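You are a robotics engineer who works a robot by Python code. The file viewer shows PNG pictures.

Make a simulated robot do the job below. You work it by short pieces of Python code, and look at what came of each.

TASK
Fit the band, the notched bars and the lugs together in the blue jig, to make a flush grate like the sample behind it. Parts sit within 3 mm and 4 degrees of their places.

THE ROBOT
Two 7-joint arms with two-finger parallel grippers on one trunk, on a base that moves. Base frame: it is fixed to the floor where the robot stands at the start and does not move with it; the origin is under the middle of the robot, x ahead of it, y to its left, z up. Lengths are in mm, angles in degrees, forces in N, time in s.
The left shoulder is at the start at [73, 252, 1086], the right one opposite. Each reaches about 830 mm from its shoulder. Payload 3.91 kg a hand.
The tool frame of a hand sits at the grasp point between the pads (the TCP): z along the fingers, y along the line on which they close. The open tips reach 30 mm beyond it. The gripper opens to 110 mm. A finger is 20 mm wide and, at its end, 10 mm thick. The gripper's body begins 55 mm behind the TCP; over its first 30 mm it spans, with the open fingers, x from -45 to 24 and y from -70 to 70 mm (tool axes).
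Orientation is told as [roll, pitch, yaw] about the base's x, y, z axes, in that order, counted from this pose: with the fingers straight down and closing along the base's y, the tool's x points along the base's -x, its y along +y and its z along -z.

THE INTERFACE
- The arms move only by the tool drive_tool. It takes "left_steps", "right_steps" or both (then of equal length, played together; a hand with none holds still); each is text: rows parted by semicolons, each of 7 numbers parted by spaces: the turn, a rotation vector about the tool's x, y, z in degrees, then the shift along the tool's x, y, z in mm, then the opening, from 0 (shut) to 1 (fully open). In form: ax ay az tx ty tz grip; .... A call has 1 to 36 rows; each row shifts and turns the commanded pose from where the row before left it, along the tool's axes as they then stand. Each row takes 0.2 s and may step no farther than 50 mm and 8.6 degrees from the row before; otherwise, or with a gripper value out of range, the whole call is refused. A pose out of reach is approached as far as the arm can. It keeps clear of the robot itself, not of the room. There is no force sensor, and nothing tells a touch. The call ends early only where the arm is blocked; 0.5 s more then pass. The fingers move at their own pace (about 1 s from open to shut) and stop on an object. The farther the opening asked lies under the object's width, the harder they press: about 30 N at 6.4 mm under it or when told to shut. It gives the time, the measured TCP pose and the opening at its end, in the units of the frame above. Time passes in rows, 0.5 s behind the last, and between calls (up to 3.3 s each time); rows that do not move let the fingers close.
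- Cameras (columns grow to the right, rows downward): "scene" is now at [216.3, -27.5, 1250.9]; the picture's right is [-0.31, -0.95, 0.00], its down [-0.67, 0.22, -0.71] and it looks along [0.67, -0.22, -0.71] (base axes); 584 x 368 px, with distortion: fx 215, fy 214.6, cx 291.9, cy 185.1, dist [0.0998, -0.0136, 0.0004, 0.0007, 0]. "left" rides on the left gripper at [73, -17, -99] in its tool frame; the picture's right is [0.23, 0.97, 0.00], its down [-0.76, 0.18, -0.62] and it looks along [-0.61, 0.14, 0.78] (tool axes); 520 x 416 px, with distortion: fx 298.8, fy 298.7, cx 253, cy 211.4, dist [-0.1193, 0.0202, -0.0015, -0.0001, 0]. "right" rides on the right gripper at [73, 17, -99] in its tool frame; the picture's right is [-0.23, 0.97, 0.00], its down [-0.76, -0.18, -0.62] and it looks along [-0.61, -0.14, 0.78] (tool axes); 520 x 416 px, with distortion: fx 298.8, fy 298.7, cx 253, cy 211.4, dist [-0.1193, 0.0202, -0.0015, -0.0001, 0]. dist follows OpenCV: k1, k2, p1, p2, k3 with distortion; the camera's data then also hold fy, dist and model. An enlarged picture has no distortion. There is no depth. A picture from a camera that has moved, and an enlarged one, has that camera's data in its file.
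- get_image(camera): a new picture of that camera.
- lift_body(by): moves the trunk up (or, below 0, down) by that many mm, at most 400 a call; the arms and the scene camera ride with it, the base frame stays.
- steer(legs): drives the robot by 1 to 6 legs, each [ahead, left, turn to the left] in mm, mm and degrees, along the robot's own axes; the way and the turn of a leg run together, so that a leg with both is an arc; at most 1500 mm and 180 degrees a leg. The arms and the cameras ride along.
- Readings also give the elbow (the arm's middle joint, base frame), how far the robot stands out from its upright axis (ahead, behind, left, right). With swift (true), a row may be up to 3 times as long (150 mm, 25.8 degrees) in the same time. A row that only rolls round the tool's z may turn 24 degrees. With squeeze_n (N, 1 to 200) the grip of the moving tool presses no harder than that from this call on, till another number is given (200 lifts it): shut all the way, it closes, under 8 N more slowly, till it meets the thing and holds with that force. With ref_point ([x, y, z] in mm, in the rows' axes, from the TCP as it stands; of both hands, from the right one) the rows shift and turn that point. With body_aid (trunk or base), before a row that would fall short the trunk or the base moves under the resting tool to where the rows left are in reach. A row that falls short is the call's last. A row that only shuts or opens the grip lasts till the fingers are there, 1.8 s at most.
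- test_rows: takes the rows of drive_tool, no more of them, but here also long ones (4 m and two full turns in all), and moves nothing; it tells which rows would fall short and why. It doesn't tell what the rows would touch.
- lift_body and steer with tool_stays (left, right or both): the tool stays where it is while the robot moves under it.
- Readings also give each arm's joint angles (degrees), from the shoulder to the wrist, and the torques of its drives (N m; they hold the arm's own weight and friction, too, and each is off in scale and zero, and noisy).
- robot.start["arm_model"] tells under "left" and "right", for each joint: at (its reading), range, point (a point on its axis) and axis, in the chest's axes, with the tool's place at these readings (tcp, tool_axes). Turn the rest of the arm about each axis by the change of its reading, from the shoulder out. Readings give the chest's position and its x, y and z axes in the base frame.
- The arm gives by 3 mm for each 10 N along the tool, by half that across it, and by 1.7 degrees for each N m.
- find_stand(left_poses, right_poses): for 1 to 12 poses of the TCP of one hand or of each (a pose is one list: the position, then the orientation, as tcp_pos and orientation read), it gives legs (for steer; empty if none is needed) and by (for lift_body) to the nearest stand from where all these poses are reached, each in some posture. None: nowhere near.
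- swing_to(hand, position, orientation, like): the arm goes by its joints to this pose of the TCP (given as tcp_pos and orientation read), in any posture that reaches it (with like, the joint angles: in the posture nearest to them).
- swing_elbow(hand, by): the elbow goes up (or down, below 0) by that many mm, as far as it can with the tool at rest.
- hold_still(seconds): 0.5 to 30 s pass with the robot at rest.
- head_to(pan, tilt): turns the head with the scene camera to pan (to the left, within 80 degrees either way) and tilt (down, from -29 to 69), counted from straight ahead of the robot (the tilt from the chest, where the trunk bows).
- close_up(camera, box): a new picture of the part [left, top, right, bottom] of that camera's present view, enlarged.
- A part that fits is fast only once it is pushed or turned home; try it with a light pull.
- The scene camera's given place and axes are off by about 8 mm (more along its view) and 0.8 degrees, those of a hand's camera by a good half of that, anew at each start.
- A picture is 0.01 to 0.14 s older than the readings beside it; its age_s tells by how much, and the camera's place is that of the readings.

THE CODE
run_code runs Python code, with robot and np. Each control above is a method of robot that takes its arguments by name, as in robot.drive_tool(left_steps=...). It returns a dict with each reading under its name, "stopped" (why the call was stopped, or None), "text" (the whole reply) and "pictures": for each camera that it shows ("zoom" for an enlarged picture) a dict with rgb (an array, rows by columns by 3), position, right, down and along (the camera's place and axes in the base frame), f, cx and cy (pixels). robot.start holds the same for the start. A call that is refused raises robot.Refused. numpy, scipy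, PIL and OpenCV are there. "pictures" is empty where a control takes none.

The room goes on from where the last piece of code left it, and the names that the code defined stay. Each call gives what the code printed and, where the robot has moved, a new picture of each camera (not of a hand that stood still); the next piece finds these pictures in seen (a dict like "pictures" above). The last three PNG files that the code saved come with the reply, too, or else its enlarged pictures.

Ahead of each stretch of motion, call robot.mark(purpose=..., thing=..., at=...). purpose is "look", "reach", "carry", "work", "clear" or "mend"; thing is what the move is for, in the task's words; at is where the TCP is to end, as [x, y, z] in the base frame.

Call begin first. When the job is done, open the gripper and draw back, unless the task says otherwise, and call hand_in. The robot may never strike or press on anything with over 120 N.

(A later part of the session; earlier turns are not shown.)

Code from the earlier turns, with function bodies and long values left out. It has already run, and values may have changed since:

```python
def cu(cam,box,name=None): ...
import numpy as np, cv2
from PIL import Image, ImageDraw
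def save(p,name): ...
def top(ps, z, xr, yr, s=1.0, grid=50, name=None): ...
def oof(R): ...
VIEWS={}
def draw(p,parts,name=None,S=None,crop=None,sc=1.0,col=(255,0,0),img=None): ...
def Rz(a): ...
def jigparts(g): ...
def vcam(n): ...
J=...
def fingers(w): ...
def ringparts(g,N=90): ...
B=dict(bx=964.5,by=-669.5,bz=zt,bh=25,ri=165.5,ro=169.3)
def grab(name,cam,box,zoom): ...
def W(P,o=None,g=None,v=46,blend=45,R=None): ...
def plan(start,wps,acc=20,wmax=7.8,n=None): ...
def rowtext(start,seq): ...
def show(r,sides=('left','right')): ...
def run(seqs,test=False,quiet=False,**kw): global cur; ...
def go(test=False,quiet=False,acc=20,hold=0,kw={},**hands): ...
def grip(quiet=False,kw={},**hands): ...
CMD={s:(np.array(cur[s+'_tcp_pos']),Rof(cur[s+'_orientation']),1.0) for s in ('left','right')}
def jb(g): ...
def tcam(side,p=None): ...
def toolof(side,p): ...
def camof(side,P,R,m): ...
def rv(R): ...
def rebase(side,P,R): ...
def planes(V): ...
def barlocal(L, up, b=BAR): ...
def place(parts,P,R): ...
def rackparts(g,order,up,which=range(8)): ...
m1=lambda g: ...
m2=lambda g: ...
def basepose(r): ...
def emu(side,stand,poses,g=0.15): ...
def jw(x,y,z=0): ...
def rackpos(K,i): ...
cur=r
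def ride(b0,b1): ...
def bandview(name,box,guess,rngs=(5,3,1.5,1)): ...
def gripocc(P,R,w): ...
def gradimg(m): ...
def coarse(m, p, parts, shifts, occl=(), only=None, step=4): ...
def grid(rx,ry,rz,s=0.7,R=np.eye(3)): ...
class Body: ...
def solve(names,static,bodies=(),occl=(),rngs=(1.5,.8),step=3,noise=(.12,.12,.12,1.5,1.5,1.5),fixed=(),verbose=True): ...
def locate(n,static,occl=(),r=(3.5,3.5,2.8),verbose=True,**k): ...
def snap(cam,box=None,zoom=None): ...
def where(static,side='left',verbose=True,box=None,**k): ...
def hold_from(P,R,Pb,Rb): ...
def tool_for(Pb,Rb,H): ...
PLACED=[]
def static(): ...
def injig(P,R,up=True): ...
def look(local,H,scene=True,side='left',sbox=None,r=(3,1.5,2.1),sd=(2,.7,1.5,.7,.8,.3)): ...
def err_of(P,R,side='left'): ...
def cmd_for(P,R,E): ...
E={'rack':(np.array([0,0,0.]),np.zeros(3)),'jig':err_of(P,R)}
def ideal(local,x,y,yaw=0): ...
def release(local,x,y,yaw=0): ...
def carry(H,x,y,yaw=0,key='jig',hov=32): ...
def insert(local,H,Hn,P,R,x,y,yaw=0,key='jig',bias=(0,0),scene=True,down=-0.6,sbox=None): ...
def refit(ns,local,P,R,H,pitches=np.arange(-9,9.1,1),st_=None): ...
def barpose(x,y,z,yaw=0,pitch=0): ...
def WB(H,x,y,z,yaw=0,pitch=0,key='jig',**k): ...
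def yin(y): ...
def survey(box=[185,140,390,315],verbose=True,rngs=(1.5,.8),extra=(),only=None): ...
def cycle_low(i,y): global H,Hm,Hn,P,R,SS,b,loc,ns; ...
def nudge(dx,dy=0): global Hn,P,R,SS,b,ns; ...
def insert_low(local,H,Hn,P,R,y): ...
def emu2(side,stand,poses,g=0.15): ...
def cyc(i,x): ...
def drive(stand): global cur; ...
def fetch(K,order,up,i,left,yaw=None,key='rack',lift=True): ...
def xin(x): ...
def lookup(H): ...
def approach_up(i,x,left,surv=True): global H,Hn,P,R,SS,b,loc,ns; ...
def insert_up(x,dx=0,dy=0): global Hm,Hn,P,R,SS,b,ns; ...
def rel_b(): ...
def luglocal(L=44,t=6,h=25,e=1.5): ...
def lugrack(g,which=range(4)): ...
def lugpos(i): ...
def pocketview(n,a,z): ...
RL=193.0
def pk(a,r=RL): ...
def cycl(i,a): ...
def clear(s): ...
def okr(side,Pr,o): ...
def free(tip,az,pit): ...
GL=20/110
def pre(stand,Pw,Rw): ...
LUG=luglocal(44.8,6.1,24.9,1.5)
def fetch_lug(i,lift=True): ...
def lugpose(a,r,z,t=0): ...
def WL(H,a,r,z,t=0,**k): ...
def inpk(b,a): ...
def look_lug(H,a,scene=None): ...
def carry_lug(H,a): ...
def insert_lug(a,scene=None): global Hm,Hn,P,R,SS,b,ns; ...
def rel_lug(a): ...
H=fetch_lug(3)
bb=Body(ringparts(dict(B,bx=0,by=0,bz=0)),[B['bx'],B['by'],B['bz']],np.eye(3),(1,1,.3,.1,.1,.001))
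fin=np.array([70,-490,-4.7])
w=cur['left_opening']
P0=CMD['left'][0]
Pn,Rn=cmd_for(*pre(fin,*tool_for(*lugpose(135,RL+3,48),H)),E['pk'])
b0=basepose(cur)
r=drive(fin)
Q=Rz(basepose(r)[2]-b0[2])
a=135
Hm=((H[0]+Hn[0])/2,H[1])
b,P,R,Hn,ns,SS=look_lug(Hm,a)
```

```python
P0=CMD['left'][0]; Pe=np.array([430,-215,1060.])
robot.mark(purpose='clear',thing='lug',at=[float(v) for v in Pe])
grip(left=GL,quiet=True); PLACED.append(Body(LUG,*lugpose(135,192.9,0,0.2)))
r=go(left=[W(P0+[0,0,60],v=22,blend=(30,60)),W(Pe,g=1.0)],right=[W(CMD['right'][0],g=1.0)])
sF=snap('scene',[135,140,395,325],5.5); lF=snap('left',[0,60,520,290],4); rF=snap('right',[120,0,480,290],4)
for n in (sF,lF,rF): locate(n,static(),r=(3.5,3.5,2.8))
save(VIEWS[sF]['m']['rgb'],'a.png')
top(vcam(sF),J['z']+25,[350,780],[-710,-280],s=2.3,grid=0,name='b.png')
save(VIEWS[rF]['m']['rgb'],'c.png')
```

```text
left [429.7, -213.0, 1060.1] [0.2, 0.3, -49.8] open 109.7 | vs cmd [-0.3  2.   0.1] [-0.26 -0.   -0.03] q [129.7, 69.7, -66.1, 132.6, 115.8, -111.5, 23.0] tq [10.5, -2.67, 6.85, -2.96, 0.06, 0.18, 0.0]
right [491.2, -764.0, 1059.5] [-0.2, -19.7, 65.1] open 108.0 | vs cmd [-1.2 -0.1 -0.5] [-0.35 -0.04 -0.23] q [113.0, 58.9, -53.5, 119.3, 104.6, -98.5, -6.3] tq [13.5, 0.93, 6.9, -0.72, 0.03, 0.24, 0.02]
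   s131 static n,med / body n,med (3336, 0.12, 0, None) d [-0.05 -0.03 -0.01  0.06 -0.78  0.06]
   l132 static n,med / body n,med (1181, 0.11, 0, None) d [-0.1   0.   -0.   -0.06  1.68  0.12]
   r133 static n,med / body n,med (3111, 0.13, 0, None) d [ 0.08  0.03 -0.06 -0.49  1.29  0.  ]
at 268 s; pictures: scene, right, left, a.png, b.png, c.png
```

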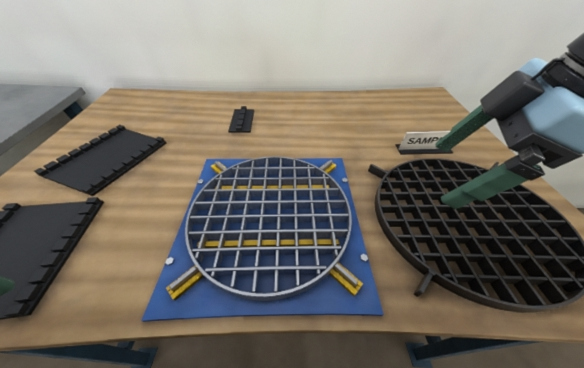

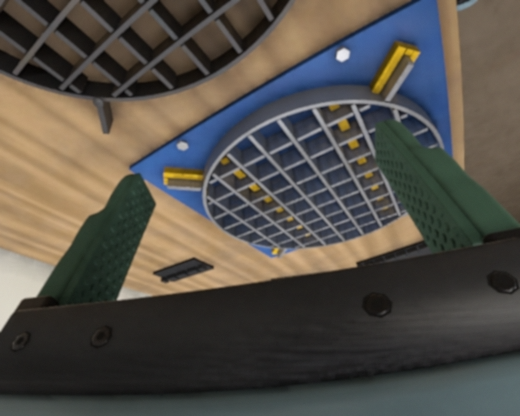

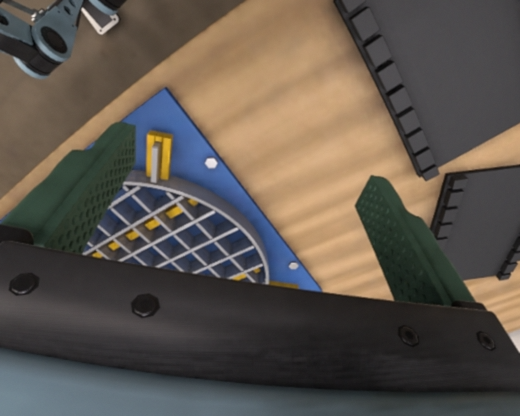

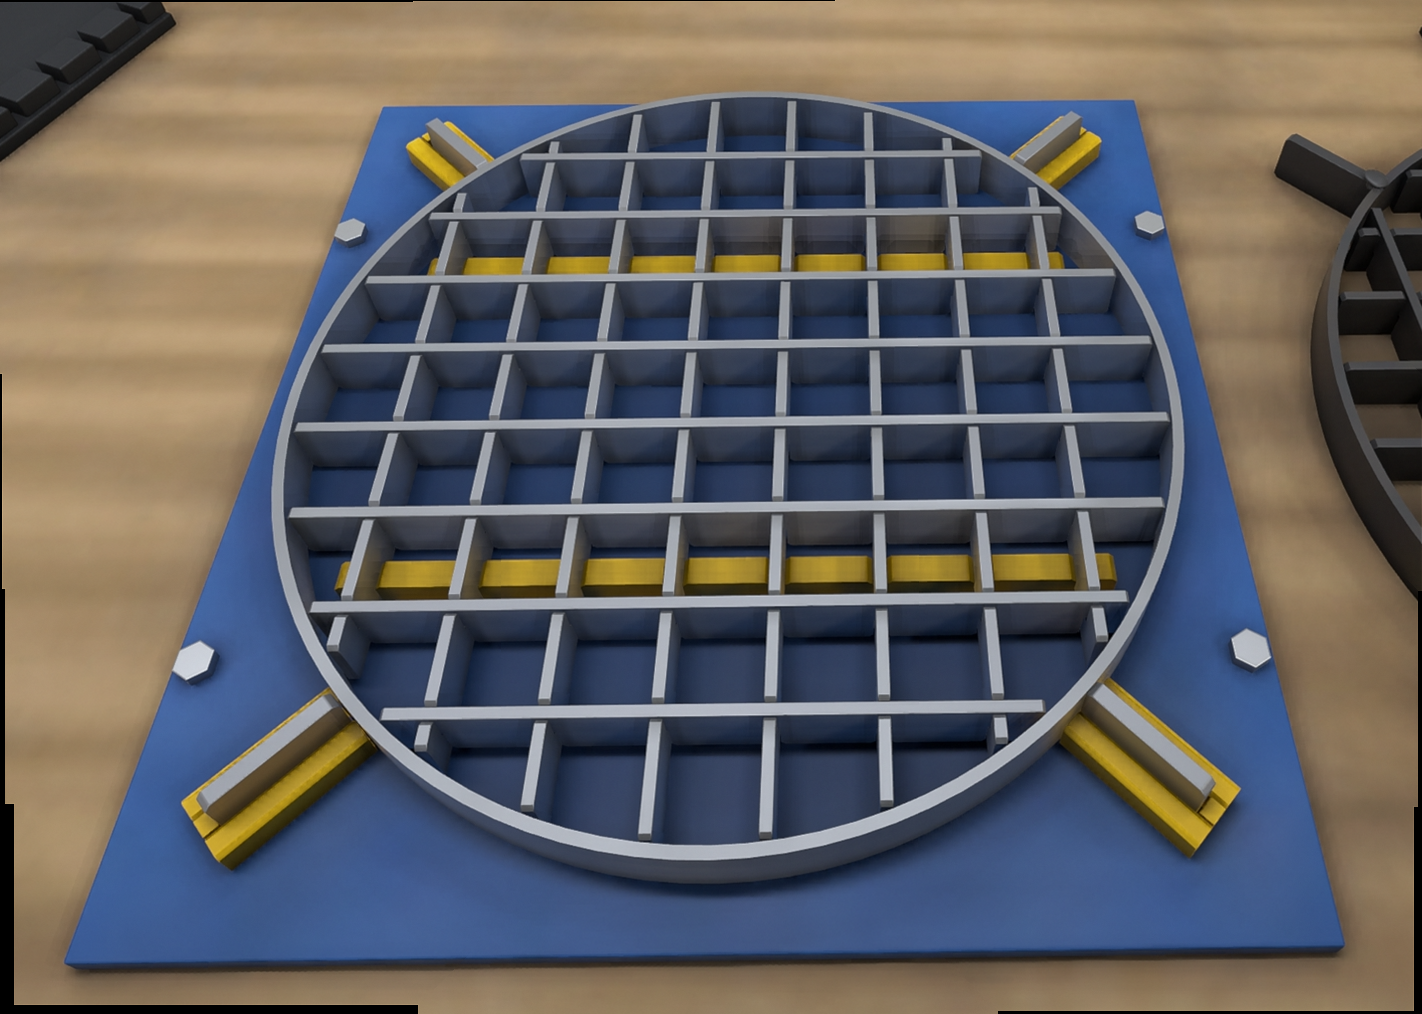

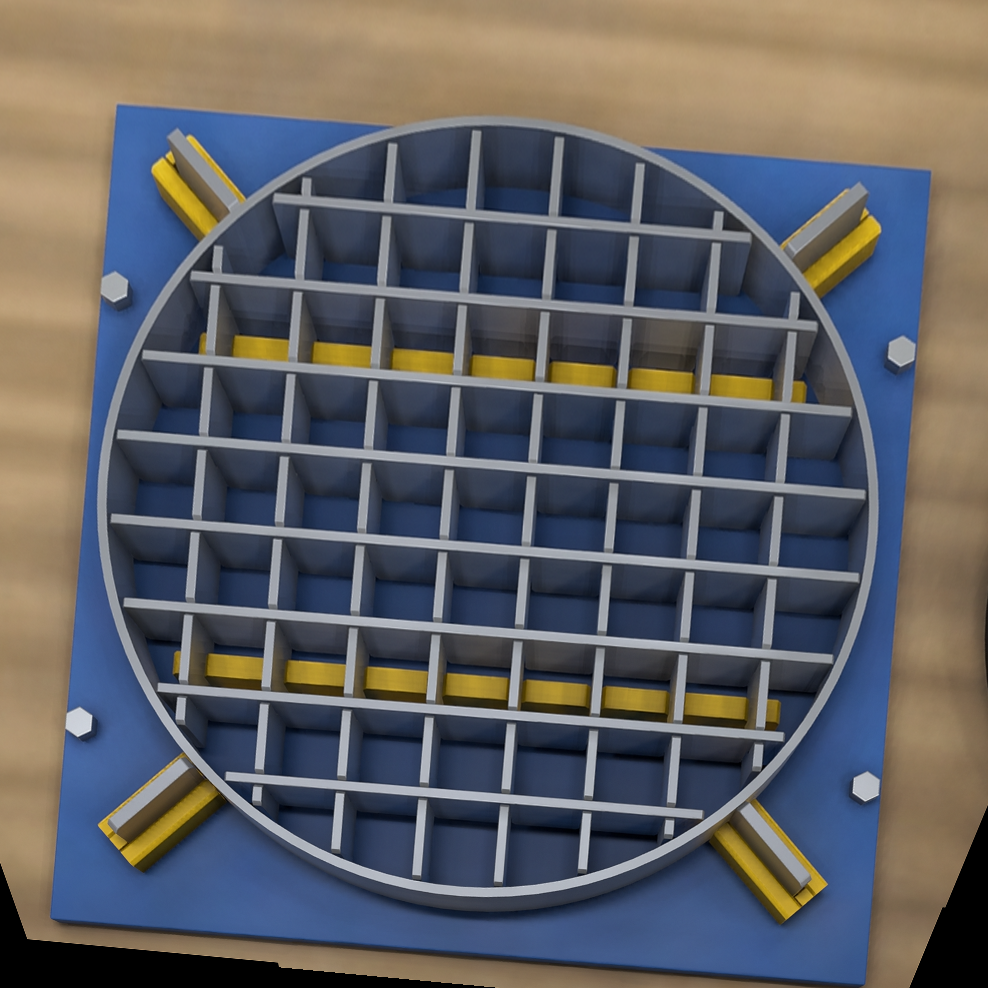

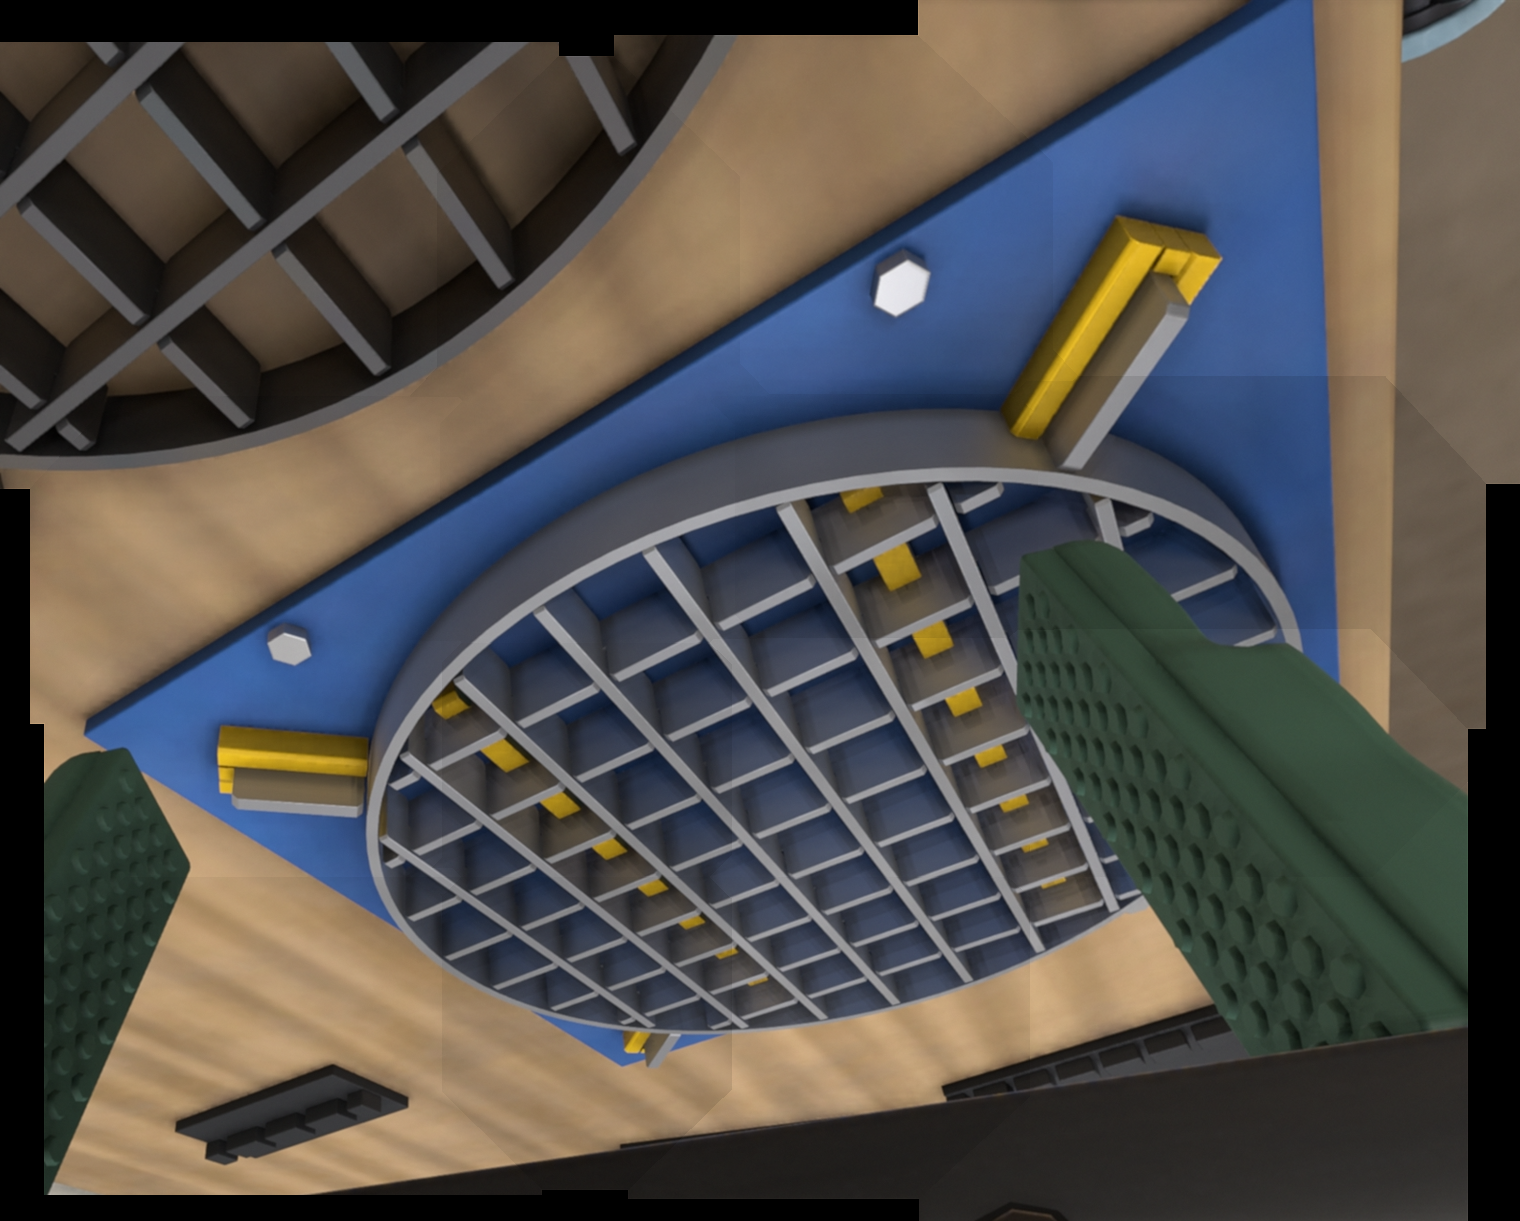

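```python
vs=[sF,lF,rF]; jp=jigparts(J)
occ=gripocc(*toolof('left',vcam(lF)),110)+gripocc(*toolof('right',vcam(rF)),108)
bb=Body(ringparts(dict(B,bx=0,by=0,bz=0)),[B['bx'],B['by'],B['bz']],np.eye(3),(2,2,2,1,1,.001))
bs=[Body(q.local,q.P,q.R,(1.5,1.5,2,2,1.5,1)) for q in PLACED]
for k,q in enumerate([bb]+bs):
    rest=jp+[z for j,w in enumerate([bb]+bs) if j!=k for z in w.parts()]
    SS,info=solve(vs,[(V,'_'+t) for V,t in rest if t!='steel'],[q],rngs=(2,1.2,.8),fixed=vs,verbose=False,step=3 if k<17 else 1.5)
    if k<17:
        p,t,kk=injig(q.P+q.R@[0,0,12.5],q.R); print('band' if k==0 else 'bar %2d'%k,(p-[0,0,12.5]).round(1),t.round(1) if k else t[:2].round(1),'sd z %.2f'%q.err[2],[v[2:] for v in info.values()])
    else:
        a_=[225,-45,45,135][k-17]; p,t=inpk(q,a_); print('lug',a_,p.round(1),t.round(1),'sd z %.2f'%q.err[2],[v[2:] for v in info.values()])
p=cu('left',[120,120,200,200]); Image.fromarray(p['rgb']).resize((1040,832),Image.BICUBIC).save('a.png')
im=top(vcam('s2'),874,[300,780],[-1120,-690],s=1.3); im2=top([vcam('r133'),seen['scene']][1:],874,[300,780],[-1120,-690],s=1.3)
s=snap('scene',[365,150,584,325],4); locate(s,jigparts(J),verbose=False,r=(.7,.7,.7))
VIEWS[s]['d']=VIEWS[sF]['d']
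save(np.hstack([im,top(vcam(s),874,[300,780],[-1120,-690],s=1.3)]),'b.png')
```

```text
band [-0.5  0.  -0. ] [ 0. -0.] sd z 0.02 [(689, 0.04), (197, 0.04), (542, 0.05)]
bar  1 [ -0.4 -54.1   0.1] [-1.  0.  0.] sd z 0.05 [(199, 0.05), (3, 0.11), (142, 0.1)]
bar  2 [  -0.2 -125.8   -0.1] [0.2 0.  0.1] sd z 0.05 [(99, 0.06), (2, 0.42), (120, 0.08)]
bar  3 [ -0.3 -17.8  -0. ] [ 0.3  0.  -0. ] sd z 0.05 [(166, 0.06), (25, 0.15), (130, 0.09)]
bar  4 [ -0.2 -89.9  -0. ] [0.1 0.  0.1] sd z 0.06 [(122, 0.07), (2, 0.37), (140, 0.1)]
bar  5 [-0.4 54.1  0.1] [0.4 0.  0.1] sd z 0.04 [(143, 0.04), (83, 0.13), (115, 0.1)]
bar  6 [ -0.5 126.    0. ] [0.1 0.  0. ] sd z 0.05 [(107, 0.07), (115, 0.07), (96, 0.14)]
bar  7 [-0.4 18.1  0. ] [0.4 0.  0.1] sd z 0.04 [(149, 0.04), (57, 0.12), (119, 0.1)]
bar  8 [-0.5 90.   0.1] [0.3 0.  0.1] sd z 0.04 [(128, 0.05), (115, 0.11), (105, 0.12)]
bar  9 [-18.3   0.1  -0.1] [ 1.1 -0.   0.1] sd z 0.09 [(130, 0.02), (87, 0.05), (238, 0.08)]
bar 10 [-126.6   -0.1   -0.2] [-0.5 -0.   0. ] sd z 0.20 [(92, 0.04), (37, 0.1), (14, 0.08)]
bar 11 [-90.2   0.4  -0.2] [-0.3  0.   0.2] sd z 0.08 [(114, 0.04), (121, 0.06), (133, 0.08)]
bar 12 [-54.5  -0.2  -0.1] [0.3 0.  0.1] sd z 0.07 [(253, 0.03), (124, 0.05), (221, 0.1)]
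bar 13 [18.3  0.4 -0. ] [ 1.7 -0.   0. ] sd z 0.11 [(133, 0.03), (63, 0.06), (237, 0.09)]
bar 14 [125.8  -0.2   0.3] [ 2.2 -0.1 -0.2] sd z 0.24 [(107, 0.05), (147, 0.09)]
bar 15 [89.4  0.3 -0.3] [-0.1  0.   0.1] sd z 0.16 [(223, 0.08), (5, 0.5), (197, 0.13)]
bar 16 [53.6  0.7  0.1] [ 1.8 -0.1 -0. ] sd z 0.13 [(139, 0.03), (39, 0.09), (216, 0.08)]
lug 225 [192.7   0.3  -0.2] [ 0.7 -0.3 -0.1] sd z 0.08 [(40, 0.04), (39, 0.04)]
lug -45 [192.8  -0.8   0.3] [-1.1  0.3  0.2] sd z 0.34 [(50, 0.25), (50, 0.15)]
lug 45 [191.8  -0.3  -0.1] [-0.1 -0.1  0.2] sd z 0.08 [(35, 0.04), (32, 0.04)]
lug 135 [193.    0.1  -0.3] [ 0.  -0.2  0.2] sd z 0.11 [(37, 0.04), (32, 0.04)]
at 268 s; pictures: a.png, b.png
```

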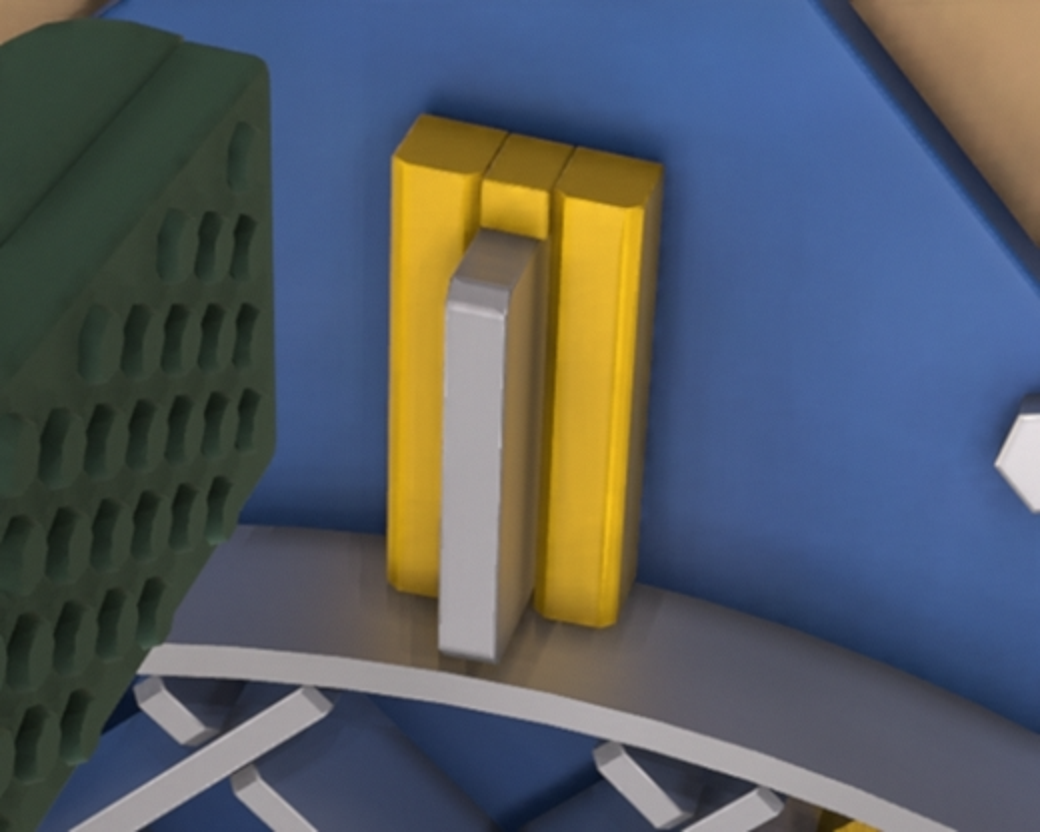

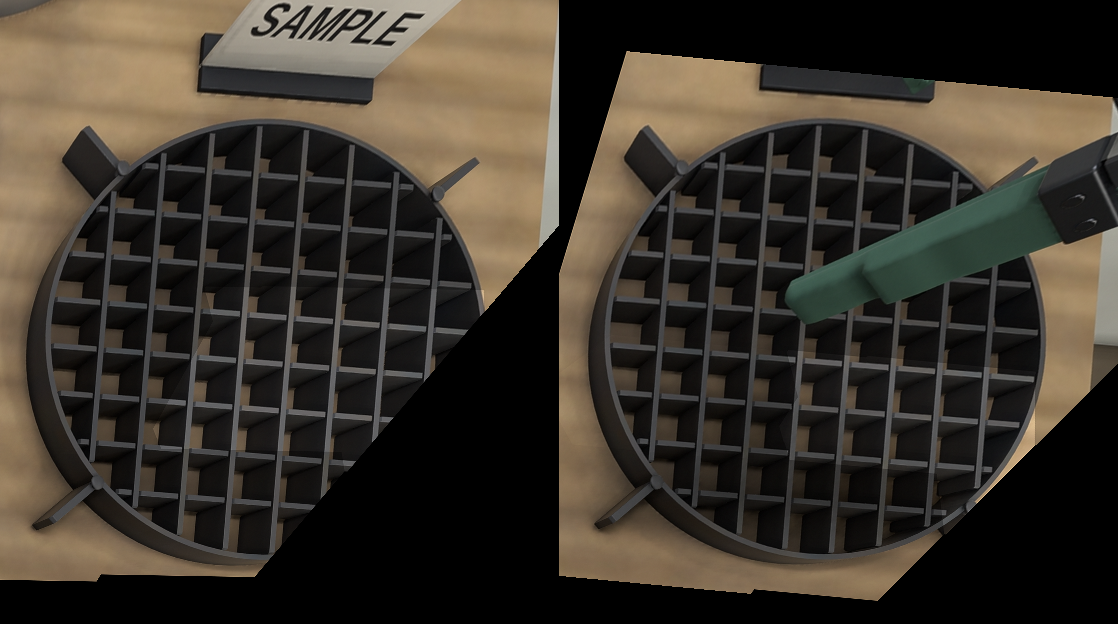

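Request:
hand_in()

```text
Handed in.
```

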